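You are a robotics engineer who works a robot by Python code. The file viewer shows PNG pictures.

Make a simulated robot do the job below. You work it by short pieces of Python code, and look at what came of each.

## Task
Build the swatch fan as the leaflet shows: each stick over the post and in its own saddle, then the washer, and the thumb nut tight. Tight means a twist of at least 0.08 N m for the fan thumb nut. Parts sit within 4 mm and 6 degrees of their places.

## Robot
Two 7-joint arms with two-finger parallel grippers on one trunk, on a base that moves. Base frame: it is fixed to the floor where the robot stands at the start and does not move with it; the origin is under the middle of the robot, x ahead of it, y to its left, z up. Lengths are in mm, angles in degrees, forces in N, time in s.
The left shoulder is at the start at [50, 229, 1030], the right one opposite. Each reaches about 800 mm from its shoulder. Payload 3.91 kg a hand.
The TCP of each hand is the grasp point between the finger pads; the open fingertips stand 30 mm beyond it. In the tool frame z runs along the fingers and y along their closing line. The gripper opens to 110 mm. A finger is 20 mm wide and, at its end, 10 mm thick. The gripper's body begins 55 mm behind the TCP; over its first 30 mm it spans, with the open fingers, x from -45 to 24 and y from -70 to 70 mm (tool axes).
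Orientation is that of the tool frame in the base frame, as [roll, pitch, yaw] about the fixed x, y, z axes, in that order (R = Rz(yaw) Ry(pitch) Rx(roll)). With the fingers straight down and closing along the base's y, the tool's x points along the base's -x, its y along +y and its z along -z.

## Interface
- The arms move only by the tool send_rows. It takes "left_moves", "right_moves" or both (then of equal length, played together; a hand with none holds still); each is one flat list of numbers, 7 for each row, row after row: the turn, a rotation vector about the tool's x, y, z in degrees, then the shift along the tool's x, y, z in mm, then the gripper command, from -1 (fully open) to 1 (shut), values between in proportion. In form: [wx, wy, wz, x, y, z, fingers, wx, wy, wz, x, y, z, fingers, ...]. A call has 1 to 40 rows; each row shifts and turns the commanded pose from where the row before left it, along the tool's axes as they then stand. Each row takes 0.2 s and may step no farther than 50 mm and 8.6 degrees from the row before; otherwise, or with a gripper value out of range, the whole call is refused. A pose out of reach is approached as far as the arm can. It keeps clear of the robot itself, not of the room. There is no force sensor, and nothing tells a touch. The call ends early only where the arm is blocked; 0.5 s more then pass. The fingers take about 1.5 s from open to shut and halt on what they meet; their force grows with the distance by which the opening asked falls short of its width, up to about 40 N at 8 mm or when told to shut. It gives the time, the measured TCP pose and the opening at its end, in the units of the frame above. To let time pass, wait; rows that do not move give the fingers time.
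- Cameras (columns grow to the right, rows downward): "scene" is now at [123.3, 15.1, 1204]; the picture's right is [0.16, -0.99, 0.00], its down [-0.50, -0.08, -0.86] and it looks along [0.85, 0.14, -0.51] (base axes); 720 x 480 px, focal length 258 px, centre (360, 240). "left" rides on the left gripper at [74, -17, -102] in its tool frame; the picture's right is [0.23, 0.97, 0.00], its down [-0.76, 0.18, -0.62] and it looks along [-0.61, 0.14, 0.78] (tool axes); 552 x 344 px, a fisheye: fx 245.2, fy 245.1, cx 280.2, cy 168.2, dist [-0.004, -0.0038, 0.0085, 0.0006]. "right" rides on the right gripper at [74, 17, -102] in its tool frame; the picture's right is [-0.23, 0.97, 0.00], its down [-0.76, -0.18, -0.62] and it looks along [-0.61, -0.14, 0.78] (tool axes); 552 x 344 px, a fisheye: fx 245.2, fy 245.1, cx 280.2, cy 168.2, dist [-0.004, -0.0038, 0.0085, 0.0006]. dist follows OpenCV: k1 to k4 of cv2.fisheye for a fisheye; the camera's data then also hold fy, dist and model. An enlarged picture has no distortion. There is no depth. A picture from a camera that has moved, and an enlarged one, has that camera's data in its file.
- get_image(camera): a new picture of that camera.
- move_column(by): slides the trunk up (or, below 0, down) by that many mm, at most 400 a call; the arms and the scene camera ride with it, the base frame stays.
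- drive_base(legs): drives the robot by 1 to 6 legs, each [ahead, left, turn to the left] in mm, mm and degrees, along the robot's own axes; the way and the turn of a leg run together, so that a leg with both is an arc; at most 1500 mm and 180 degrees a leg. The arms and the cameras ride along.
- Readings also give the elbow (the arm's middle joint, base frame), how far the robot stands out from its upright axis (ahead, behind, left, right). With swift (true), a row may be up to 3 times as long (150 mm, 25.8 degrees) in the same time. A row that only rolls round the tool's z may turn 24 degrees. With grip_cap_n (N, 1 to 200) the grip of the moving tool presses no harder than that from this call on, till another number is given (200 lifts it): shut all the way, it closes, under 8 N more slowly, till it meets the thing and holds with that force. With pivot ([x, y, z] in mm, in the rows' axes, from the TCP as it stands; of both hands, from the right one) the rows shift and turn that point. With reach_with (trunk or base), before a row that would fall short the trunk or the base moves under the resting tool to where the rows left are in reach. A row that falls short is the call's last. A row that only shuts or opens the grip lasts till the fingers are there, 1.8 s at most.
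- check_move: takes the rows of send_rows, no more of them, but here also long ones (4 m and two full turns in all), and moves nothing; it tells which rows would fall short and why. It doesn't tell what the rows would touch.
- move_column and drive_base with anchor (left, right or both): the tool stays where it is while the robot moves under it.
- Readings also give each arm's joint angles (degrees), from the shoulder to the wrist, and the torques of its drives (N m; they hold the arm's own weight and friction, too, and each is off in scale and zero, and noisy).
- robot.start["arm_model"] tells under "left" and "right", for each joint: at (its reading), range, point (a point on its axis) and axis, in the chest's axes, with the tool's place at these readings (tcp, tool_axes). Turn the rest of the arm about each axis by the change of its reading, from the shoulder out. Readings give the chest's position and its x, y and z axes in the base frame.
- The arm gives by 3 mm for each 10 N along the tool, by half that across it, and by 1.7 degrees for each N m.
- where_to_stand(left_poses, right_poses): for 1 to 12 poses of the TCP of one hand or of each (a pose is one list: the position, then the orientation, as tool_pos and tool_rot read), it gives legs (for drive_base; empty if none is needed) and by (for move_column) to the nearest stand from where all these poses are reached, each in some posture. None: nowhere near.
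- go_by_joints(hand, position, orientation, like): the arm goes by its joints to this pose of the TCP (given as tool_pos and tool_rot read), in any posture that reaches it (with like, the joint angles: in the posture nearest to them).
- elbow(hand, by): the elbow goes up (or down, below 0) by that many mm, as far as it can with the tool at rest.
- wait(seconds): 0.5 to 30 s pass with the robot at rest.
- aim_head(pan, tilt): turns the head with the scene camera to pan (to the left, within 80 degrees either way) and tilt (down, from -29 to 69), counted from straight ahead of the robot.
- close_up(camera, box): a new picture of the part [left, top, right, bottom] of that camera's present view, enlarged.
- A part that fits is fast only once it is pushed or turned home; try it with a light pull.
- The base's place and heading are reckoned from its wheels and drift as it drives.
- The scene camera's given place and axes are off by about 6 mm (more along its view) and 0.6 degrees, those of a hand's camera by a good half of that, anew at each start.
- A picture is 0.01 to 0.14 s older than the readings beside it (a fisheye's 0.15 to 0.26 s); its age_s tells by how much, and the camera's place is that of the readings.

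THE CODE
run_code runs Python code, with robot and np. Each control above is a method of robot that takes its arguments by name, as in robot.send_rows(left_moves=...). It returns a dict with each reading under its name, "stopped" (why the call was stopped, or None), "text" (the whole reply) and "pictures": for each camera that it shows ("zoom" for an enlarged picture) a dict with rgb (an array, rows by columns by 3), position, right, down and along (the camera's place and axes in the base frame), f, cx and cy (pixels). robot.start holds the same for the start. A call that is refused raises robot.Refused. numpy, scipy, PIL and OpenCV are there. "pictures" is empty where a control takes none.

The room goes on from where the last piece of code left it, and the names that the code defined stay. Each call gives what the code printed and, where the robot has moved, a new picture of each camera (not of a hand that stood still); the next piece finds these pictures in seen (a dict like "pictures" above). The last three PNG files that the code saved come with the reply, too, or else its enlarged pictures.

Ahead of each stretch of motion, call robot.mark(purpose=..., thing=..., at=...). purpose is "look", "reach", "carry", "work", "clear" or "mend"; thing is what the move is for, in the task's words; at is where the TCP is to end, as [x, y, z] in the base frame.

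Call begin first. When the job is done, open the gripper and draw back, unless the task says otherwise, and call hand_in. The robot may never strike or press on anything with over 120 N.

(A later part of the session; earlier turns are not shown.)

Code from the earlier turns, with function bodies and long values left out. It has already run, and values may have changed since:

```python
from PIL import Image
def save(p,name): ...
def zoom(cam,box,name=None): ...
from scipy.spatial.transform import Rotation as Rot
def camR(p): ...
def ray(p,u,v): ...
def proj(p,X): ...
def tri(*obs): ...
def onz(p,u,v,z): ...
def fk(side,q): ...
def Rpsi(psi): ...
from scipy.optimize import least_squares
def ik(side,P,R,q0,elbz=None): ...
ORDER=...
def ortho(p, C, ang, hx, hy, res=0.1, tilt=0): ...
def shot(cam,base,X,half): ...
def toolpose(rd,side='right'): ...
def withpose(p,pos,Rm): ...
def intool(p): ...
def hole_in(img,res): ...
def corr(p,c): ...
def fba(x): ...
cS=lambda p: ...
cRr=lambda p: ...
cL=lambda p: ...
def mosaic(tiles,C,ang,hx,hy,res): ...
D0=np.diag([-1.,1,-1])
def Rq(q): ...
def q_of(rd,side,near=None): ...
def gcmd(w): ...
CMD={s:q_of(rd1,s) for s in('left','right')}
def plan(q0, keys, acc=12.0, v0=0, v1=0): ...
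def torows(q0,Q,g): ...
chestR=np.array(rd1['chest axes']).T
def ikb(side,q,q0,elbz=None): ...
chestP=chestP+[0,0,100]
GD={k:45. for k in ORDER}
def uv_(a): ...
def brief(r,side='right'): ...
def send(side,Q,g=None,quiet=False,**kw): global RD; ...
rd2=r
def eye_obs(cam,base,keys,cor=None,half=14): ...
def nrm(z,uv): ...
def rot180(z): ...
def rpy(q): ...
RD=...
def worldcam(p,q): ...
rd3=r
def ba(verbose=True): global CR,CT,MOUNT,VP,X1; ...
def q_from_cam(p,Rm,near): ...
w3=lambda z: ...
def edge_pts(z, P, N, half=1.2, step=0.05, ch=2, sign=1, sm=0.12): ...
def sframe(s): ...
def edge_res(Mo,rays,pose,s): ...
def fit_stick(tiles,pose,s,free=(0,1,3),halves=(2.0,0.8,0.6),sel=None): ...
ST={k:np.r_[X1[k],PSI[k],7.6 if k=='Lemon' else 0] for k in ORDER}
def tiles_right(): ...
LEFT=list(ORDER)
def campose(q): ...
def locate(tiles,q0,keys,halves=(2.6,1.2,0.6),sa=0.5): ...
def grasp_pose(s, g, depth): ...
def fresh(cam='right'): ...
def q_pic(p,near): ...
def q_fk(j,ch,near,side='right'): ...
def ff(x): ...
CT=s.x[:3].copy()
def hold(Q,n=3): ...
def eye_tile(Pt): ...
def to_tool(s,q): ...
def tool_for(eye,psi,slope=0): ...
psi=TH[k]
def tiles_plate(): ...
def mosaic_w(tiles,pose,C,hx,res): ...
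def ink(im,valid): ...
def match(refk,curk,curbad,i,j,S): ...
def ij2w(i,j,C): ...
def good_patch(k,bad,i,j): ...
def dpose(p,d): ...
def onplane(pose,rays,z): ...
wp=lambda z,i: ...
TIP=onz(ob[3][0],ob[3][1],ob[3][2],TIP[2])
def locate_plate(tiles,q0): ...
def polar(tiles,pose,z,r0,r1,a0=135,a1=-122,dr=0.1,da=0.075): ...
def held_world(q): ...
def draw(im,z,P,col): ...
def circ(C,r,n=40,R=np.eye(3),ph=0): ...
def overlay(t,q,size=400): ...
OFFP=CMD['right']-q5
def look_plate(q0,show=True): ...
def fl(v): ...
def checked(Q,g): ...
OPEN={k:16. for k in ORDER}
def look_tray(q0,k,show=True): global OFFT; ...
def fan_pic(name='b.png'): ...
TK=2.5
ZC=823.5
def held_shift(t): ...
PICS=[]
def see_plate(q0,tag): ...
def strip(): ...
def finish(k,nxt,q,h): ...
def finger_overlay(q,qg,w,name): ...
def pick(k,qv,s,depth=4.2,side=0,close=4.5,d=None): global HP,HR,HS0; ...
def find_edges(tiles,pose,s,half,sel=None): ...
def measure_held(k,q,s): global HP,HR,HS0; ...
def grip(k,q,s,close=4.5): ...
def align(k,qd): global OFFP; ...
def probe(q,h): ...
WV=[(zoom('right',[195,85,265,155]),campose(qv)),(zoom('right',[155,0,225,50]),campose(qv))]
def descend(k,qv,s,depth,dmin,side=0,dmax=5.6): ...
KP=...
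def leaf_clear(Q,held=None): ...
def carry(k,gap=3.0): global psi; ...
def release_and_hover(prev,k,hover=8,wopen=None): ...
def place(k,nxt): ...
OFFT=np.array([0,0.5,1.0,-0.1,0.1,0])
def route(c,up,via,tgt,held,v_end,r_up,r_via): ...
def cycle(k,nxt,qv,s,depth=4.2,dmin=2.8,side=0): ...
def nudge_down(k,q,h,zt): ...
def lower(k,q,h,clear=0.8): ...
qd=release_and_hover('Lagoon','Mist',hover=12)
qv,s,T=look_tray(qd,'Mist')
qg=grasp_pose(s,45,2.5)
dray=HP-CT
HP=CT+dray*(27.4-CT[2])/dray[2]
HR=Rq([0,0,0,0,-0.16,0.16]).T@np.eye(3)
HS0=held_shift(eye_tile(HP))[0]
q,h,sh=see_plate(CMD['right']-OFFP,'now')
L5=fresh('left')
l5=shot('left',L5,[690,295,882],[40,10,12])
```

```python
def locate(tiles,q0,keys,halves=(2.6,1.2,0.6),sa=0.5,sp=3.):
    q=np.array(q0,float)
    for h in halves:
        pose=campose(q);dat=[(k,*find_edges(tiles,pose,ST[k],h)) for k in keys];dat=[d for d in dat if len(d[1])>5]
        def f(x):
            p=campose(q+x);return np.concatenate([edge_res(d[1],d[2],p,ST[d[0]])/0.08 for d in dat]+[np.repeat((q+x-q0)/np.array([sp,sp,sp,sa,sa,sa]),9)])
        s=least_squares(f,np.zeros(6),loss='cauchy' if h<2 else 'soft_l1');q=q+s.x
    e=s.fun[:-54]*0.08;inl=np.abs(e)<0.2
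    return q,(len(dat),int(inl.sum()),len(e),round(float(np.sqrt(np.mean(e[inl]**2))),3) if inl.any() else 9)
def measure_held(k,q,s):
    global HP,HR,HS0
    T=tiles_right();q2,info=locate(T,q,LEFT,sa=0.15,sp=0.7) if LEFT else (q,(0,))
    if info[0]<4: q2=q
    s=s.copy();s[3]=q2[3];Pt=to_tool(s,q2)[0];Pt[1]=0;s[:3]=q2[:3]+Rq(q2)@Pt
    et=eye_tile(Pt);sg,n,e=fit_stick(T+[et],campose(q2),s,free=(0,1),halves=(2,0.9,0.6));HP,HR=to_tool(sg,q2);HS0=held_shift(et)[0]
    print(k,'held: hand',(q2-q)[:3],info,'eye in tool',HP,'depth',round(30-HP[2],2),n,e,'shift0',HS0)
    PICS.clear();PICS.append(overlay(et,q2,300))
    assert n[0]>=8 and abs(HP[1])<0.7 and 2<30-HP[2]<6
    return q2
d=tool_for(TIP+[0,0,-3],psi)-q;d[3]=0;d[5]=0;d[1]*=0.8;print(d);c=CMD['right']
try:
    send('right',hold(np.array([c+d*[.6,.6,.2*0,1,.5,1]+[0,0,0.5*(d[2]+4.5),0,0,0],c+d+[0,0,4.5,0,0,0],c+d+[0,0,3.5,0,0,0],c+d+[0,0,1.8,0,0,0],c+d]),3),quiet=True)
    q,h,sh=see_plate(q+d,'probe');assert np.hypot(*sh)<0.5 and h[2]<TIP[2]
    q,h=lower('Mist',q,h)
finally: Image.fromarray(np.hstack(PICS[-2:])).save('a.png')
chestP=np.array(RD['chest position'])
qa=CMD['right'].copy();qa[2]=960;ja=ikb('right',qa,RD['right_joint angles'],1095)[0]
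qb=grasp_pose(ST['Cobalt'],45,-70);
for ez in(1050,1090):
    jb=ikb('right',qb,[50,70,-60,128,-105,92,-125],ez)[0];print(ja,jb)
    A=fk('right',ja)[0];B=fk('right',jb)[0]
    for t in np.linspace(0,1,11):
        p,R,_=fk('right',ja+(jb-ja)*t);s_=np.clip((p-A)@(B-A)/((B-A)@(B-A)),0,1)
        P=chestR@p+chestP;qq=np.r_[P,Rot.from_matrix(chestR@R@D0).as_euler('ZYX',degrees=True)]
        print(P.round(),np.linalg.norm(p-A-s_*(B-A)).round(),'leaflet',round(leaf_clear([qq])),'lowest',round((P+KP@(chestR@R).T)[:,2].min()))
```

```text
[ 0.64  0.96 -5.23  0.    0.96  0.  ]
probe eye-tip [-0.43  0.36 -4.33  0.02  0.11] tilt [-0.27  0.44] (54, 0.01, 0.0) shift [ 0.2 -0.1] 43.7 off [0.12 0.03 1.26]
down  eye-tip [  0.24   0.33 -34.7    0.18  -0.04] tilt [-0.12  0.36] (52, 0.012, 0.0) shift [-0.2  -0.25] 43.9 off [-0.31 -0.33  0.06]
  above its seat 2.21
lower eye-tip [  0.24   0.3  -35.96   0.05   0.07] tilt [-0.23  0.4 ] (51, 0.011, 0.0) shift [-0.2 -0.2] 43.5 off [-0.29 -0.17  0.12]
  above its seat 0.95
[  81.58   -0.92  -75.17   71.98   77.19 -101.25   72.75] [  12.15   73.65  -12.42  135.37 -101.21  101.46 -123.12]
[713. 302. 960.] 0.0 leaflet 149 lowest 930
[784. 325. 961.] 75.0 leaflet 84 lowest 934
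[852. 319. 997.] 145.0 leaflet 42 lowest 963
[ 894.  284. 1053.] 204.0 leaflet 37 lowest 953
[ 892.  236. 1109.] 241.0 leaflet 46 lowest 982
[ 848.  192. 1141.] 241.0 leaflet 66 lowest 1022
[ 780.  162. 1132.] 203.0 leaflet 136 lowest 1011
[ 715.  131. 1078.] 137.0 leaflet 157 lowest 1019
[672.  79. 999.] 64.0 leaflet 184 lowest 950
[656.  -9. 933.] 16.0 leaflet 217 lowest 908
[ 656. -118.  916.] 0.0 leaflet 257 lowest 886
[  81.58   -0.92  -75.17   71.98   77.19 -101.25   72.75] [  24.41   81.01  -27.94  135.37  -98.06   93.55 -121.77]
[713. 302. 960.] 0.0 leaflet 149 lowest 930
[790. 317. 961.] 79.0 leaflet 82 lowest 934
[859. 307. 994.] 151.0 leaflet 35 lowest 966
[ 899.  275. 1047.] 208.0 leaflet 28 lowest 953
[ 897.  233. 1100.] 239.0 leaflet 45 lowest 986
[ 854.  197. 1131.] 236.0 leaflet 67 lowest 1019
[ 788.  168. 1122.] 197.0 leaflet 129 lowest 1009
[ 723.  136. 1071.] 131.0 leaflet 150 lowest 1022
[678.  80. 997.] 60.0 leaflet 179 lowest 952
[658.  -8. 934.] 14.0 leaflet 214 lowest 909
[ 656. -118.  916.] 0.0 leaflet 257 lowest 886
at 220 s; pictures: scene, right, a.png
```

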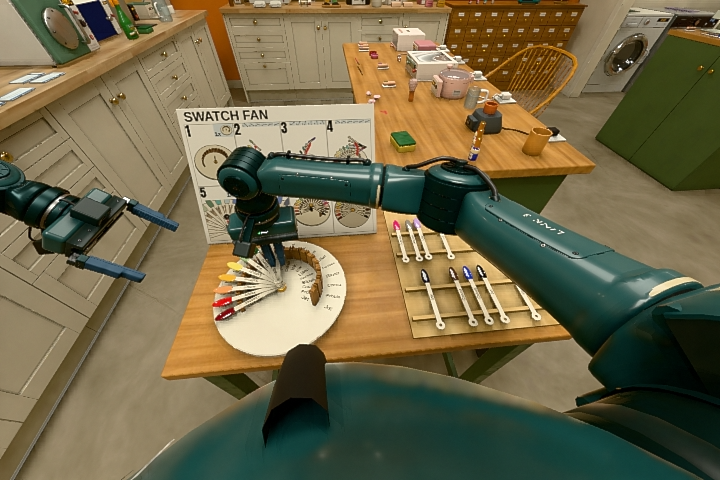

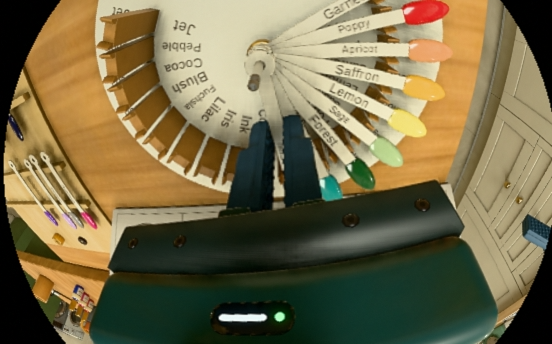

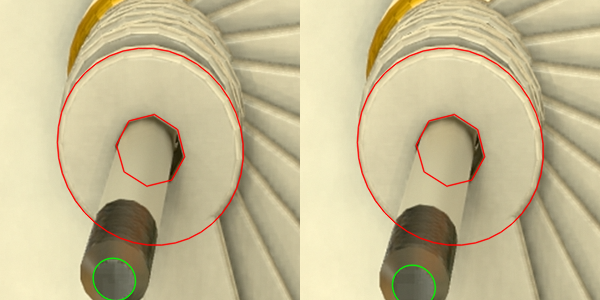

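```python
def swing(ja,jb):
    A=fk('right',ja)[0];B=fk('right',jb)[0];dev=0;cl=1e9;low=1e9;xs=[]
    for t in np.linspace(0,1,31):
        p,R,_=fk('right',ja+(jb-ja)*t);s_=np.clip((p-A)@(B-A)/((B-A)@(B-A)),0,1)
        P=chestR@p+chestP;qq=np.r_[P,Rot.from_matrix(chestR@R@D0).as_euler('ZYX',degrees=True)]
        dev=max(dev,np.linalg.norm(p-A-s_*(B-A)));cl=min(cl,leaf_clear([qq]));low=min(low,(P+KP@(chestR@R).T)[:,2].min())
    return round(dev),round(cl),round(low)
print('first swing',swing(np.array(rd2['right_joint angles']),np.array(rd3['right_joint angles'])))
for st in([713,302,1050],[680,200,1000],[670,150,1050],[660,100,1100],[660,20,980],[650,150,1150]):
    ja,e,_=ikb('right',np.r_[st,12,0,0],RD['right_joint angles'],max(1090,st[2]+110))
    for hb in(70,110):
        qb=grasp_pose(ST['Cobalt'],45,-hb);jb=ikb('right',qb,[50,70,-60,128,-105,92,-125],1060)[0]
        print(st,hb,ja.round(),jb.round(),swing(ja,jb))
Image.fromarray(PICS[-1][::6,::6]).save('a.png')
```

```text
first swing (222, 155, 899)
[713, 302, 1050] 70 [  94.   -2.  -74.   68.   88. -106.   75.] [  14.   76.  -15.  135. -100.   99. -123.] (240, 52, 886)
[713, 302, 1050] 110 [  94.   -2.  -74.   68.   88. -106.   75.] [  21.   74.  -12.  136.  -94.  107. -121.] (256, 71, 926)
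[680, 200, 1000] 70 [  84.   18.  -73.  100.   87. -106.   86.] [  14.   76.  -15.  135. -100.   99. -123.] (222, 116, 886)
[680, 200, 1000] 110 [  84.   18.  -73.  100.   87. -106.   86.] [  21.   74.  -12.  136.  -94.  107. -121.] (247, 130, 926)
[670, 150, 1050] 70 [  94.   27.  -75.  108.   99. -105.   87.] [  14.   76.  -15.  135. -100.   99. -123.] (205, 150, 886)
[670, 150, 1050] 110 [  94.   27.  -75.  108.   99. -105.   87.] [  21.   74.  -12.  136.  -94.  107. -121.] (226, 168, 926)
[660, 100, 1100] 70 [ 106.   36.  -78.  113.  110. -104.   85.] [  14.   76.  -15.  135. -100.   99. -123.] (197, 178, 886)
[660, 100, 1100] 110 [ 106.   36.  -78.  113.  110. -104.   85.] [  21.   74.  -12.  136.  -94.  107. -121.] (212, 199, 926)
[660, 20, 980] 70 [  75.   52.  -66.  129.   91. -105.   79.] [  14.   76.  -15.  135. -100.   99. -123.] (237, 154, 886)
[660, 20, 980] 110 [  75.   52.  -66.  129.   91. -105.   79.] [  21.   74.  -12.  136.  -94.  107. -121.] (262, 164, 926)
[650, 150, 1150] 70 [ 115.   25.  -81.  102.  117. -104.   86.] [  14.   76.  -15.  135. -100.   99. -123.] (195, 172, 886)
[650, 150, 1150] 110 [ 115.   25.  -81.  102.  117. -104.   86.] [  21.   74.  -12.  136.  -94.  107. -121.] (203, 199, 926)
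at 220 s; pictures: a.png
```

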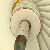

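```python
c=CMD['right'].copy();up=c.copy();up[2]=950;st=np.array([672,160,1040,12,0,0.])
Q=plan(c,[(up,28,25),(st,0,40)],acc=9);checked(Q,gcmd(16))
robot.mark(purpose='clear',thing='Mist stick',at=fl(up[:3]))
send('right',c[None],gcmd(16),quiet=True)
robot.mark(purpose='reach',thing='Cobalt stick',at=fl(grasp_pose(ST['Cobalt'],45,4.2)[:3]))
send('right',Q)
qb=grasp_pose(ST['Cobalt'],45,-70)
r=robot.go_by_joints(hand='right',position=fl(qb[:3]),orientation=rpy(qb),like=[30,76,-34,135,-100,99,-123]);CMD['right']=qb.copy();RD=r;brief(r)
qd=grasp_pose(ST['Cobalt'],45,-9);Q=hold(plan(qb,[(qd+[0,0,1,0,0,0],0,20)],acc=7),4);send('right',Q)
qv,s,T=look_tray(qd,'Cobalt');print('miss',qv-qd)
z=fan_pic('a.png')
```

```text
t 224.0 stop None | read [ 672.6  159.  1039.7   12.1   -0.2    0. ] cmd [ 672.  160. 1040.   12.    0.    0.] w 16.3 | j [94.2, 25.6, -78.1, 106.8, 97.6, -101.9, 86.7] elbow [697.9, -133.1, 1165.2] chest [276.3, 102.8, 1139.3]
t 228.8 stop None | read [ 655.6 -118.8  916.6    7.2   -0.2   -0. ] cmd [ 656.39 -118.3   915.84    7.27   -0.      0.  ] w 16.3 | j [29.2, 82.2, -34.3, 135.4, -98.5, 91.3, -121.4] elbow [514.3, -386.5, 1104.0] chest [276.3, 102.8, 1139.2]
t 230.8 stop None | read [ 658.1 -115.4  855.1    7.2   -0.1   -0. ] cmd [ 656.39 -118.3   855.84    7.27    0.      0.  ] w 16.3 | j [22.8, 78.9, -40.0, 132.2, -109.0, 84.6, -121.7] elbow [514.5, -379.1, 1080.0] chest [276.3, 102.8, 1139.2]
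tray: seen [ 657.24 -117.81  853.55    7.14   -0.22    0.21] (5, 308, 351, 0.089) off [-0.85 -0.49  2.29  0.13  0.22 -0.21] 
  stick moved [-0.02 -0.07  0.    0.28  0.  ] [15, 47, 5] 0.07
miss [ 0.85  0.49 -1.29 -0.13 -0.22  0.21]
at 231 s; pictures: scene, right, a.png
```

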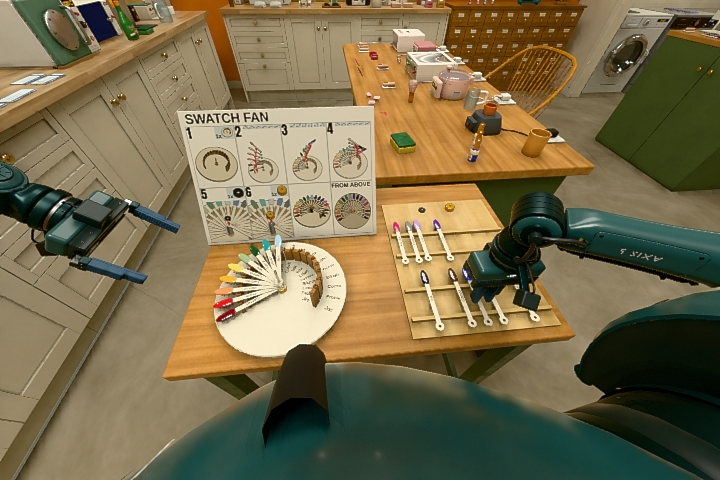

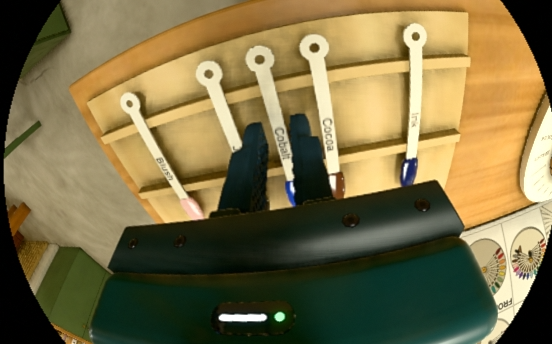

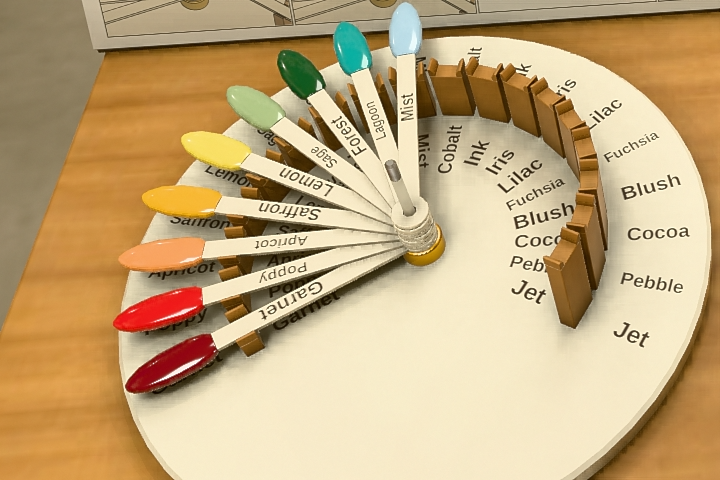

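```python
GAP=5.0
def place(k,nxt):
    try:
        qd=carry(k,GAP);q,h=align(k,qd);q,h=probe(q,h)
        out=finish(k,nxt,q,h)
    finally: Image.fromarray(np.hstack(PICS[-5:])).resize((200*len(PICS[-5:]),200)).save('a.png')
    fan_pic();return out
def descend(k,qv,s,depth,dmin,side=0,dmax=5.6):
    qd=grasp_pose(s,GD[k],depth);qd[:3]+=side*uv_(s[3]+90);d=qd-qv;d[3:]=np.where(np.abs(d[3:])>0.55,d[3:],0);c=CMD['right']
    Q=hold(plan(c,[(c+d*[1,1,0.3,1,1,1],3,5),(c+d,0,4)],acc=3),3);send('right',Q,quiet=True)
    for it in range(3):
        q,info=locate(tiles_right(),qv+d,LEFT,sa=0.3);Pt,Rt=to_tool(s,q);dep=30-(Pt+Rt[:,0]*GD[k])[2]
        print(k,'down: extra',(q-qv-d),'depth',round(dep,2),'side',round(Pt[1],2),info)
        if dmin<=dep<=dmax or it==2: break
        qv=q;d=np.array([0,0,dep-depth,0,0,0.]);send('right',hold((CMD['right']+d)[None],3),quiet=True)
    assert dep>=dmin-0.2
    return q
OFFP=np.array([-0.3,-0.3,1.0,0,0.15,-0.1])
qv,s=cycle('Cobalt','Ink',qv,s,depth=4.4)
```

```text
Cobalt down: extra [-0.01 -1.41  0.55  0.02 -0.01 -0.03] depth 3.85 side 1.01 (5, 287, 339, 0.085)
width 7.7
Cobalt held: hand [ 0.03 -0.07  0.09] (4, 253, 278, 0.087) eye in tool [44.95 -0.01 26.03] depth 3.97 [15, 24, 0] 0.075 shift0 [ 0.05 -0.  ]
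rows 21 bow 0 0.5 leaflet clearance 65
t 238.6 stop None | read [713.6 292.4 918.4   0.7  -0.3  -0.1] cmd [713.99 291.09 917.65   0.43  -0.11   0.05] w 7.7 | j [79.2, 1.7, -81.3, 74.0, -102.9, 95.0, -93.4] elbow [679.0, -3.7, 1088.0] chest [276.6, 103.1, 1142.3]
hover eye-tip [ 0.53 -0.35  7.34  0.32  0.01] tilt [-0.26 -0.01] (59, 0.01, 0.0) shift [-0.05 -0.1 ] 50.9 off [-0.83 -0.27  1.15]
probe eye-tip [ 0.73  0.03 -3.86  0.3  -0.02] tilt [-0.24 -0.05] (52, 0.01, 0.01) shift [-0.05 -0.1 ] 54.2 off [-1.36 -0.45  3.03]
down  eye-tip [  0.13  -0.22 -30.68   0.35   0.05] tilt [-0.31 -0.09] (51, 0.011, 0.01) shift [ 0.1  -0.05] 45.6 off [-1.17 -0.28  1.5 ]
  above its seat 3.74
lower eye-tip [  0.11  -0.28 -33.24   0.35   0.09] tilt [-0.34 -0.16] (50, 0.012, 0.0) shift [0.1 0. ] 45.5 off [-1.13 -0.24  2.76]
  above its seat 1.18
rows 19 bow 0 0.5 leaflet clearance 116
t 248.6 stop None | read [643.8 -22.  857.1   7.3   0.1  -0.2] cmd [643.05 -23.25 856.12   7.52   0.22  -0.21] w 15.8 | j [64.5, 62.8, -83.4, 132.3, -109.3, 86.2, -101.4] elbow [607.6, -317.0, 1077.1] chest [276.6, 103.1, 1142.3]
tray: seen [643.06 -22.88 855.55   7.41   0.06  -0.19] (4, 262, 284, 0.094) off [-0.01 -0.36  0.56  0.11  0.16 -0.02] 
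  stick moved [ 0.04 -0.09  0.    0.1   0.  ] [15, 45, 0] 0.072
miss [-0.84 -0.12  1.72  0.02  0.06 -0.19]
at 249 s; pictures: scene, right, a.png, b.png
```

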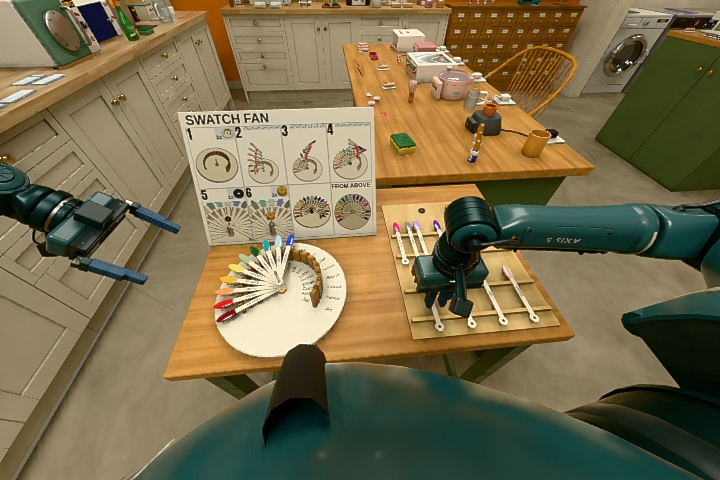

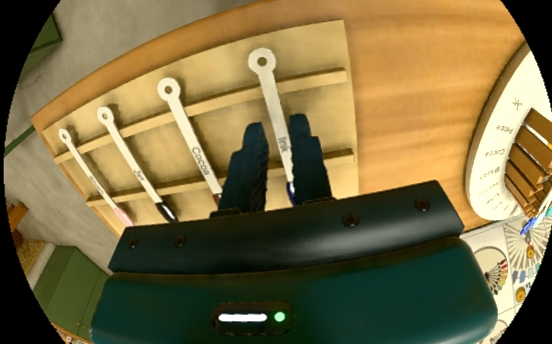

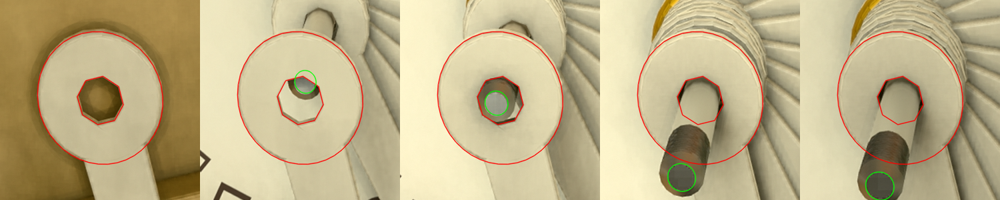

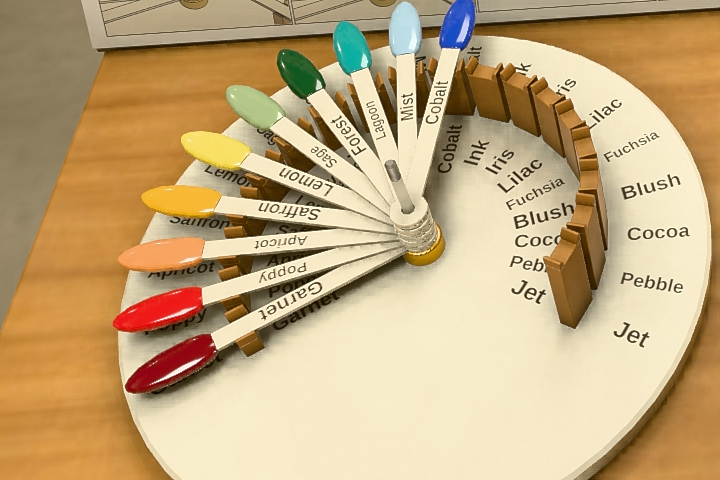

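```python
GAP=3.2;OFFS=[]
_see=see_plate
def see_plate(q0,tag):
    q,h,sh=_see(q0,tag)
    if tag=='hover': OFFS.clear()
    OFFS.append((CMD['right']-q)[:3]);return q,h,sh
def lower(k,q,h,clear=0.8):
    i=ORDER.index(k);zt=ZC+TK*i+clear+max(30-HP[2],TK)
    d=np.r_[(TIP[:2]-h[:2])*0.6,zt-h[2]+np.mean(OFFS,0)[2]-OFFS[-1][2],0,0,0];c=CMD['right']
    Q=hold(plan(c,[(c+d*[1,1,0.2,1,1,1],2,5),(c+d,0,7)],acc=3),2);send('right',Q,quiet=True)
    q,h,sh=see_plate(q+d,'down ');ab=h[2]-(ZC+TK*(i+1));print('  above its seat',round(ab,2))
    assert np.hypot(*sh)<0.8 and abs(h[2]-zt)<3 and abs(h[3]-psi)<1
    return nudge_down(k,q,h,zt) if ab>3.5 else (q,h)
qv,s=cycle('Ink','Iris',qv,s,depth=4.4)
```

```text
Ink down: extra [-0.6  -1.    0.48 -0.01 -0.04  0.07] depth 3.93 side 0.89 (4, 233, 269, 0.096)
width 8.0
Ink held: hand [0. 0. 0.] (3, 181, 205, 0.09) eye in tool [44.15 -0.1  26.09] depth 3.91 [15, 24, 0] 0.083 shift0 [ 0.05 -0.05]
rows 18 bow 0 0.5 leaflet clearance 71
t 255.8 stop None | read [712.8 279.5 918.3 -13.6   0.3  -0.2] cmd [711.87 280.63 915.76 -13.71   0.17  -0.14] w 8.0 | j [78.6, 4.0, -80.8, 77.0, -102.7, 95.6, -78.6] elbow [686.4, -16.5, 1085.6] chest [276.6, 103.1, 1142.3]
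hover eye-tip [ 0.71 -1.66  7.41  0.03 -0.28] tilt [ 0.3  -0.02] (49, 0.01, 0.0) shift [0.05 0.  ] 50.7 off [-1.39  1.43 -0.42]
trim  eye-tip [ 0.88  0.57  3.81 -0.04 -0.45] tilt [ 0.47 -0.09] (50, 0.011, 0.0) shift [0.1 0. ] 55.5 off [-2.23  0.64  0.41]
     extra [ 0.84  0.78 -0.82]
trim  eye-tip [-0.22  0.46  3.77 -0.03 -0.45] tilt [ 0.47 -0.06] (49, 0.01, 0.01) shift [0.15 0.05] 54.3 off [-1.7   0.39  0.44]
     extra [-0.53  0.26 -0.04]
probe eye-tip [-0.32 -0.64 -3.06  0.02 -0.37] tilt [0.39 0.05] (48, 0.01, 0.01) shift [0.1 0. ] 49.2 off [-1.43  1.22  1.44]
down  eye-tip [ -0.1    0.35 -31.01   0.21  -0.05] tilt [ 0.07 -0.22] (46, 0.01, 0.0) shift [ 0.7  -0.45] 47.6 off [-1.38  0.32  1.53]
  above its seat 0.91
Traceback (most recent call last):
  File "code55", line 5, in cycle
    return place(k,nxt)
  File "code64", line 6, in place
    out=finish(k,nxt,q,h)
  File "code44", line 4, in finish
    q,h=lower(k,q,h)
        ~~~~~^^^^^^^
  File "code65", line 13, in lower
    assert np.hypot(*sh)<0.8 and abs(h[2]-zt)<3 and abs(h[3]-psi)<1
           ^^^^^^^^^^^^^^^^^^^^^^^^^^^^^^^^^^^^^^^^^^^^^^^^^^^^^^^^
AssertionError
at 262 s; pictures: scene, right, a.png
```

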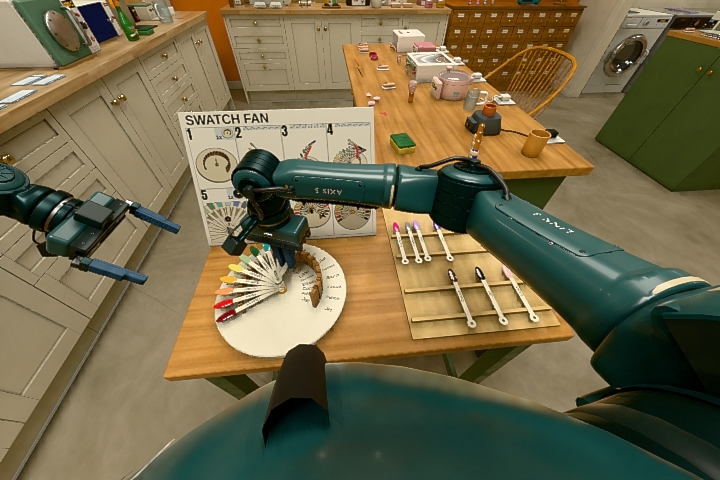

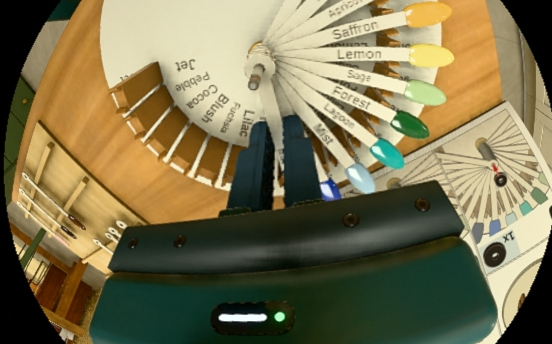

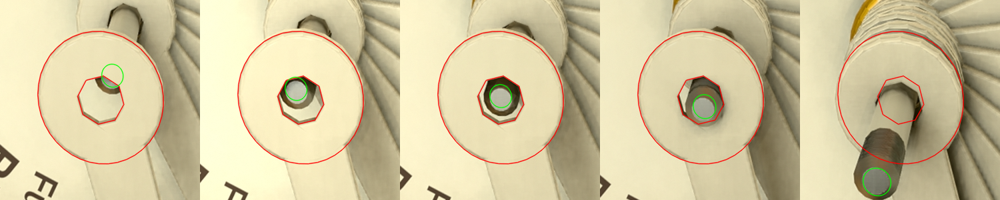

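```python
L5=fresh('left');l5=shot('left',L5,[720,280,852],[70,15,15]);Image.fromarray(rot180(l5)).save('a.png')
l6=shot('left',L5,[675,290,855],[20,10,10]);Image.fromarray(rot180(l6)).save('b.png')
S=fresh('scene');z=shot('scene',cS(S),[735,275,850],[55,30,10]);save(z,'c.png')
```

```text
at 262 s; pictures: a.png, b.png, c.png
```

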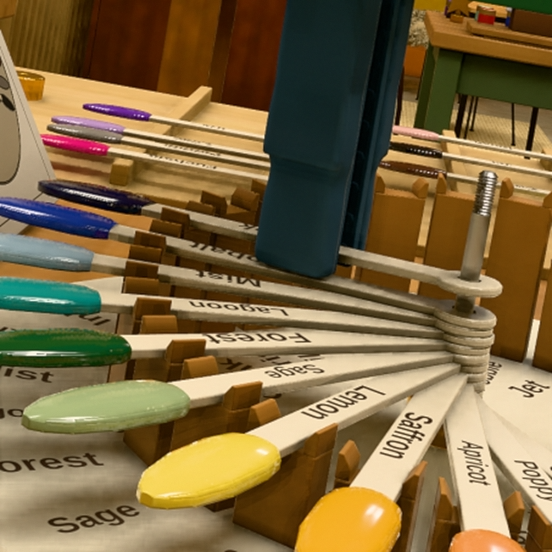

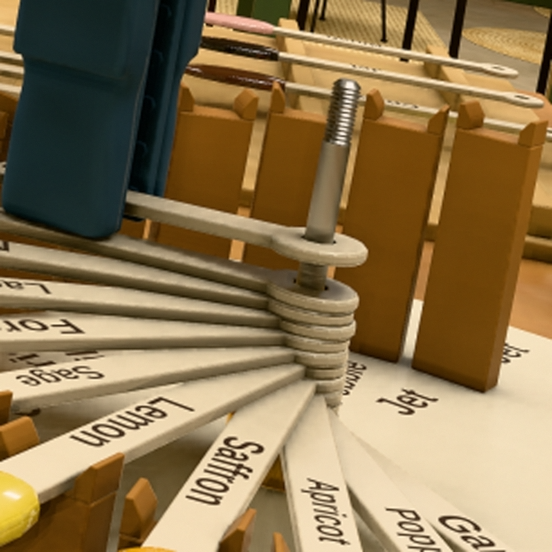

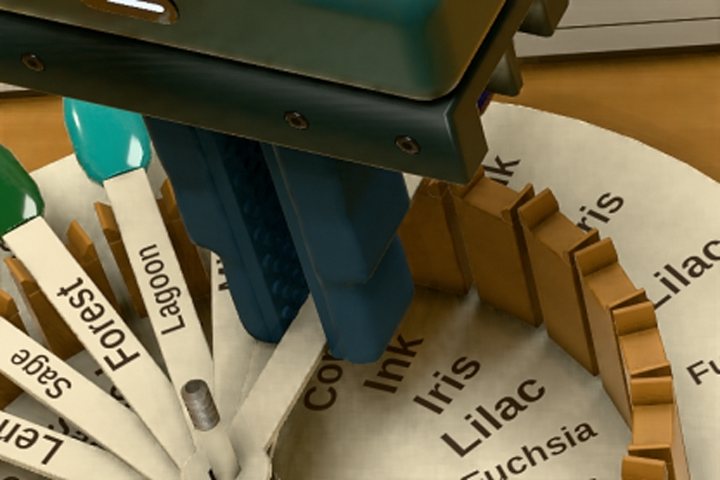

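```python
def release_and_hover(prev,k,hover=8,wopen=None,ease=0):
    c=CMD['right'].copy();c[2]+=ease;qd=grasp_pose(ST[k],GD[k],-hover);tgt=qd+OFFT
    up=c.copy();up[2]=944;via=tgt.copy();via[2]=tgt[2]+45
    w=wopen or max(OPEN[k],14)
    Q=route(c,up,via,tgt,None,22,22,40);checked(np.vstack([c,Q]),gcmd(w))
    robot.mark(purpose='clear',thing=prev+' stick',at=fl(up[:3]))
    send('right',hold(c[None],2) if ease else c[None],gcmd(w),quiet=True)
    robot.mark(purpose='reach',thing=k+' stick',at=fl(grasp_pose(ST[k],GD[k],4.2)[:3]))
    send('right',Q,gcmd(OPEN[k]))
    return qd
OFFT=np.array([-0.2,0,1.2,0.05,0.15,-0.05])
qd=release_and_hover('Ink','Iris',ease=1.0);qv,s,T=look_tray(qd,'Iris');print('miss',qv-qd)
def side_pic(name='c.png'):
    L5=fresh('left');l5=shot('left',L5,[715,285,852],[70,15,18]);Image.fromarray(rot180(l5)).save(name)
def fan_pic(name='b.png'):
    S=fresh('scene');z=shot('scene',cS(S),[690,285,845],[112,135,10]);save(z,name);return z
z=fan_pic();side_pic()
```

```text
rows 21 bow 0 0.5 leaflet clearance 94
t 267.7 stop None | read [812.9 -77.1 854.2   6.4   0.1  -0.1] cmd [812.01 -77.69 855.01   6.79   0.15  -0.05] w 16.1 | j [68.9, 59.8, -79.6, 96.9, -101.4, 83.5, -133.3] elbow [619.6, -302.9, 1081.7] chest [276.6, 103.1, 1142.3]
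tray: seen [812.78 -78.81 852.57   6.68   0.03   0.08] (6, 298, 339, 0.093) off [-0.76  1.12  2.44  0.12  0.12 -0.13] 
  stick moved [ 0.24 -0.08  0.    0.28  0.  ] [15, 43, 0] 0.073
miss [ 0.56 -1.12 -1.24 -0.07  0.03  0.08]
at 268 s; pictures: scene, right, b.png, c.png
```

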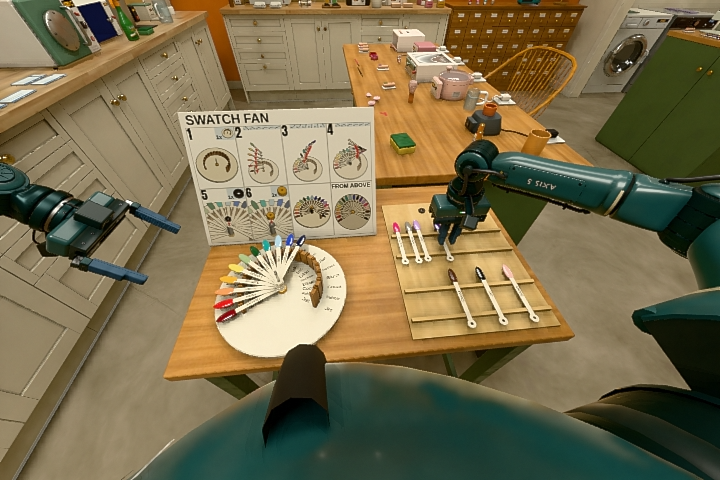

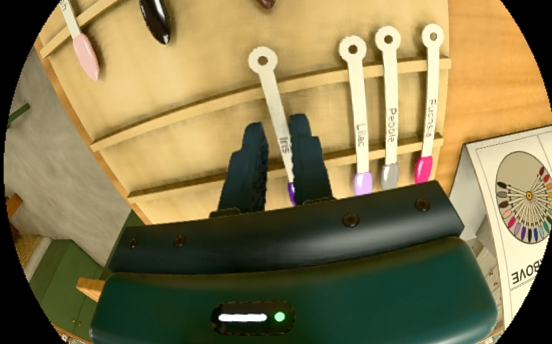

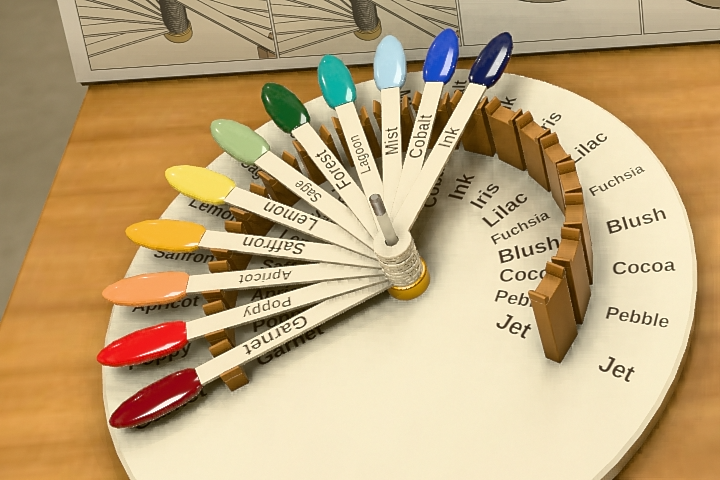

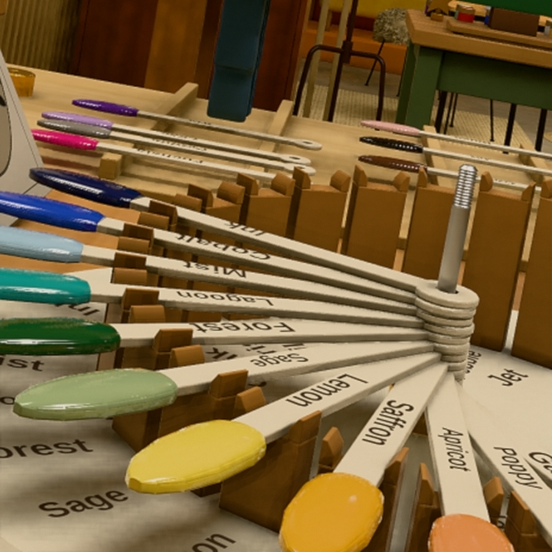

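```python
for k in('Lilac','Fuchsia','Blush','Cocoa','Pebble','Jet'): GD[k]=39.;OPEN[k]=16.
SIDE={k:0 for k in ORDER};SIDE['Lilac']=-1.9
def release_and_hover(prev,k,hover=8,wopen=None,ease=0):
    c=CMD['right'].copy();c[2]+=ease;qd=grasp_pose(ST[k],GD[k],-hover);qd[:3]+=SIDE[k]*uv_(qd[3]+90);tgt=qd+OFFT
    up=c.copy();up[2]=944;via=tgt.copy();via[2]=tgt[2]+45
    w=wopen or max(OPEN[k],14)
    Q=route(c,up,via,tgt,None,22,22,40);checked(np.vstack([c,Q]),gcmd(w))
    robot.mark(purpose='clear',thing=prev+' stick',at=fl(up[:3]))
    send('right',hold(c[None],2) if ease else c[None],gcmd(w),quiet=True)
    robot.mark(purpose='reach',thing=k+' stick',at=fl(grasp_pose(ST[k],GD[k],4.2)[:3]))
    send('right',Q,gcmd(OPEN[k]))
    return qd
def grip(k,q,s,close=3.0):
    r=send('right',hold(CMD['right'][None],2),gcmd(close),quiet=True);print('width',r['right_width'])
    if k in LEFT: LEFT.remove(k)
    q2=measure_held(k,q,s);assert 6.3<r['right_width']<9.2
    return q2
def lat(h):
    # lateral step: toward the post's axis, halfway between the last offset and the mean of those seen
    return TIP[:2]-h[:2]+0.6*(np.mean(OFFS,0)[:2]-OFFS[-1][:2])
def probe(q,h):
    d=np.r_[lat(h)*0.8,TIP[2]-2.0-h[2],0,0,0];c=CMD['right']
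    Q=hold(np.array([c+d*[1,1,f,1,1,1] for f in(0.12,0.32,0.56,0.8,1)]),3);send('right',Q,quiet=True)
    q,h,sh=see_plate(q+d,'probe')
    assert np.hypot(*sh)<0.5 and h[2]<TIP[2]+0.2 and np.hypot(*(TIP[:2]-h[:2]))<1.15,'not threaded?'
    return q,h
def lower(k,q,h,clear=1.0):
    i=ORDER.index(k);zt=ZC+TK*i+clear+max(30-HP[2],TK)
    d=np.r_[lat(h),zt-h[2]+np.mean(OFFS,0)[2]-OFFS[-1][2],0,0,0];c=CMD['right']
    Q=hold(plan(c,[(c+d*[1,1,0.2,1,1,1],2,5),(c+d,0,6)],acc=3),2);send('right',Q,quiet=True)
    q,h,sh=see_plate(q+d,'down ');ab=h[2]-(ZC+TK*(i+1));print('  above its seat',round(ab,2))
    assert np.hypot(*sh)<1.0 and abs(h[2]-zt)<3 and abs(h[3]-psi)<1
    return nudge_down(k,q,h,zt) if ab>3.6 else (q,h)
qv,s=cycle('Iris','Lilac',qv,s,depth=4.3)
```

```text
Iris down: extra [-0.82  0.64  0.66  0.02 -0.01  0.01] depth 3.64 side -1.04 (6, 290, 336, 0.092)
width 7.8
Iris held: hand [ 0.05 -0.1  -0.03] (5, 238, 265, 0.088) eye in tool [44.04  0.01 26.38] depth 3.62 [15, 21, 0] 0.101 shift0 [-0.  -0.1]
rows 20 bow 0 0.5 leaflet clearance 55
t 275.3 stop None | read [709.4 271.4 914.4 -27.4   0.   -0.1] cmd [707.55 271.28 915.28 -27.7    0.07   0.01] w 7.8 | j [77.7, 5.7, -80.4, 80.0, -103.4, 95.9, -63.7] elbow [686.3, -27.6, 1078.7] chest [276.6, 103.1, 1142.3]
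hover eye-tip [ 1.08 -0.28  3.92  0.12 -0.22] tilt [ 0.28 -0.1 ] (41, 0.009, 0.0) shift [0.1  0.05] 50.8 off [-2.22  0.74  2.28]
trim  eye-tip [-0.96 -0.28  5.18  0.11 -0.24] tilt [ 0.3  -0.12] (41, 0.01, 0.0) shift [0.1 0.1] 51.5 off [-1.11  0.98  1.03]
     extra [-1.12 -0.24  1.25]
trim  eye-tip [-0.83  0.65  4.12  0.11 -0.23] tilt [ 0.29 -0.11] (41, 0.008, 0.0) shift [0.   0.05] 52.9 off [-0.61  0.23  1.41]
     extra [-0.5   0.75 -0.37]
trim  eye-tip [ 0.13 -0.26  3.18  0.15 -0.23] tilt [ 0.29 -0.09] (41, 0.009, 0.0) shift [0.15 0.1 ] 52.8 off [-1.03  0.71  2.34]
     extra [ 0.42 -0.47 -0.93]
probe eye-tip [-0.26 -0.33 -2.02  0.09 -0.24] tilt [ 0.3  -0.06] (41, 0.008, 0.0) shift [0.25 0.2 ] 49.7 off [-0.83  1.02  2.37]
down  eye-tip [  0.16   0.41 -27.34   0.18  -0.15] tilt [ 0.21 -0.16] (40, 0.012, 0.0) shift [0.3  0.15] 46.3 off [-1.21  0.31  1.86]
  above its seat 2.08
rows 20 bow 0 0.5 leaflet clearance 75
t 287.8 stop None | read [802.2 -25.7 857.    7.1   0.   -0.1] cmd [802.73 -26.3  856.26   7.32   0.12  -0.13] w 16.1 | j [70.1, 53.3, -80.6, 98.0, -102.6, 85.2, -126.4] elbow [638.1, -274.2, 1075.9] chest [276.6, 103.1, 1142.3]
tray: seen [802.4  -26.95 854.6    7.15  -0.09  -0.07] (5, 227, 245, 0.092) off [ 0.33  0.65  1.66  0.17  0.21 -0.06] 
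  stick moved [ 0.25 -0.02  0.    0.16  0.  ] [15, 40, 0] 0.079
miss [-1.09  0.47  0.78 -0.05 -0.09 -0.07]
at 288 s; pictures: scene, right, a.png, b.png
```

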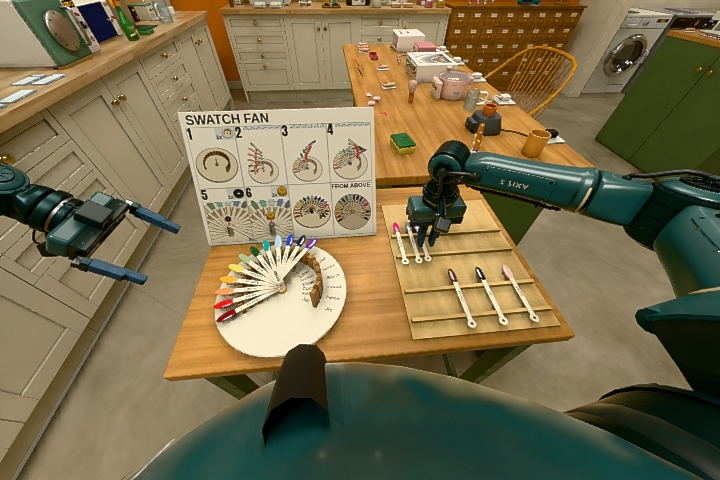

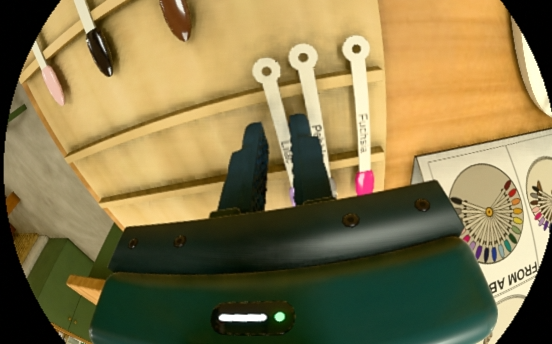

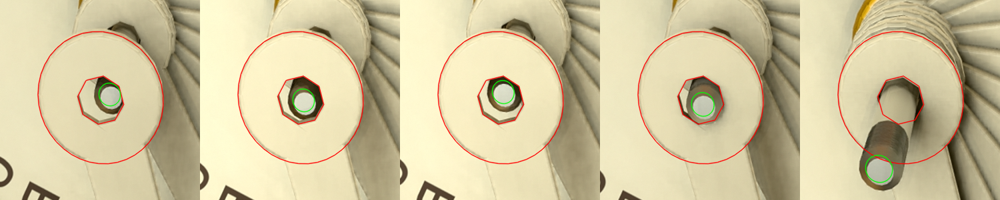

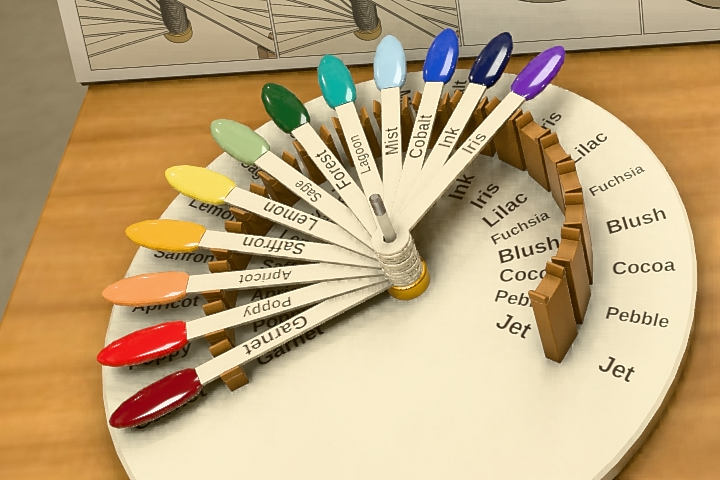

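```python
OFFP=np.array([-1.2,0.65,1.5,OFFP[3],OFFP[4],OFFP[5]])
def see_plate(q0,tag):
    q,h,sh=_see(q0,tag)
    if tag=='hover': OFFS.clear();OFFS.append(OFFP[:3].copy())
    OFFS.append((CMD['right']-q)[:3]);return q,h,sh
def lat(h): return TIP[:2]-h[:2]+0.85*(np.mean(OFFS,0)[:2]-OFFS[-1][:2])
def align(k,qd):
    global OFFP
    q,h,sh=see_plate(qd,'hover');OFFP[3:]=0.6*OFFP[3:]+0.4*(CMD['right']-q)[3:]
    for it in range(3):
        assert np.hypot(*sh)<0.55,'stick moved in the grip'
        e=TIP[:2]-h[:2];gap=h[2]-TK-TIP[2]
        if np.hypot(*e)<1.1 and gap<5.5: break
        d=np.r_[lat(h),min(0,2.3-gap),0,0,0];c=CMD['right']
        send('right',hold(np.array([c+d*0.6,c+d]),3),quiet=True);q,h,sh=see_plate(q+d,'trim ')
    else: assert np.hypot(*(TIP[:2]-h[:2]))<1.2
    return q,h
def probe(q,h):
    l=lat(h) if np.hypot(*(TIP[:2]-h[:2]))>0.6 else np.zeros(2)
    d=np.r_[l,TIP[2]-2.0-h[2],0,0,0];c=CMD['right'];print('     probe step',l)
    Q=hold(np.array([c+d*[1,1,f,1,1,1] for f in(0.12,0.32,0.56,0.8,1)]),3);send('right',Q,quiet=True)
    q,h,sh=see_plate(q+d,'probe');OFFP[:3]=np.mean(OFFS,0)
    assert np.hypot(*sh)<0.5 and h[2]<TIP[2]+0.2 and np.hypot(*(TIP[:2]-h[:2]))<1.15,'not threaded?'
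    return q,h
def descend(k,qv,s,depth,dmin,side=0,dmax=5.6):
    qd=grasp_pose(s,GD[k],depth);qd[:3]+=side*uv_(s[3]+90);d=qd-qv;d[3:]=np.where(np.abs(d[3:])>0.55,d[3:],0);c=CMD['right']
    Q=hold(plan(c,[(c+d*[1,1,0.3,1,1,1],3,5),(c+d,0,4)],acc=3),3);send('right',Q,quiet=True)
    for it in range(3):
        q,info=locate(tiles_right(),qv+d,LEFT,sa=0.3);Pt,Rt=to_tool(s,q);dep=30-(Pt+Rt[:,0]*GD[k])[2]
        print(k,'down: extra',(q-qv-d),'depth',round(dep,2),'side',round(Pt[1],2),info);assert dep>1.2,'stopped on something?'
        if dmin<=dep<=dmax or it==2: break
        qv=q;d=np.array([0,0,dep-depth,0,0,0.]);send('right',hold((CMD['right']+d)[None],3),quiet=True)
    assert dep>=dmin-0.2
    return q
qv,s=cycle('Lilac','Fuchsia',qv,s,depth=4.2,side=-1.7)
```

```text
Lilac down: extra [-0.51 -0.45 -1.61 -0.03  0.02  0.01] depth 5.81 side 1.94 (5, 196, 227, 0.085)
Lilac down: extra [ 0.87 -0.02  0.88 -0.02  0.    0.02] depth 3.32 side 2.04 (5, 197, 229, 0.081)
width 7.8
Lilac held: hand [ 0.3   0.21 -0.23] (4, 184, 197, 0.09) eye in tool [39.55  0.22 26.45] depth 3.55 [15, 19, 0] 0.063 shift0 [0.05 0.05]
rows 20 bow 0 0.5 leaflet clearance 53
t 296.3 stop None | read [697.1 265.6 918.4 -41.7   0.    0.2] cmd [697.73 265.39 916.56 -41.75  -0.1    0.01] w 7.8 | j [77.5, 6.9, -80.3, 84.0, -103.5, 96.6, -46.7] elbow [685.6, -32.8, 1077.3] chest [276.6, 103.1, 1142.3]
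hover eye-tip [-0.73  0.79  6.68 -0.24  0.05] tilt [-0.05  0.07] (30, 0.009, 0.0) shift [ 0.05 -0.2 ] 51.8 off [-0.32 -0.01  0.48]
     probe step [ 0.36 -0.51]
probe eye-tip [ 0.32 -0.33 -3.4  -0.23  0.05] tilt [-0.05  0.1 ] (29, 0.006, 0.0) shift [ 0.05 -0.25] 50.4 off [-1.01  0.61  1.88]
down  eye-tip [ -0.02   0.05 -25.3   -0.18  -0.12] tilt [0.12 0.21] (27, 0.01, 0.0) shift [ 0.1 -0.1] 48.8 off [-0.89  0.46  1.84]
  above its seat 1.62
rows 19 bow 0 0.5 leaflet clearance 68
t 305.2 stop None | read [793.4  29.4 855.5   7.7   0.4  -0.1] cmd [793.24  29.17 855.51   7.48   0.21  -0.06] w 15.9 | j [71.8, 45.4, -82.5, 96.4, -103.0, 86.2, -120.5] elbow [663.2, -239.6, 1071.8] chest [276.6, 103.1, 1142.3]
tray: seen [793.25  27.99 853.2    7.63   0.03  -0.59] (3, 115, 133, 0.084) off [-0.01  1.18  2.31 -0.15  0.18  0.53] 
  stick moved [ 0.03 -0.09  0.    0.13  0.  ] [15, 41, 2] 0.067
miss [ 0.34 -0.53 -0.65  0.33  0.03 -0.59]
at 305 s; pictures: scene, right, a.png, b.png
```

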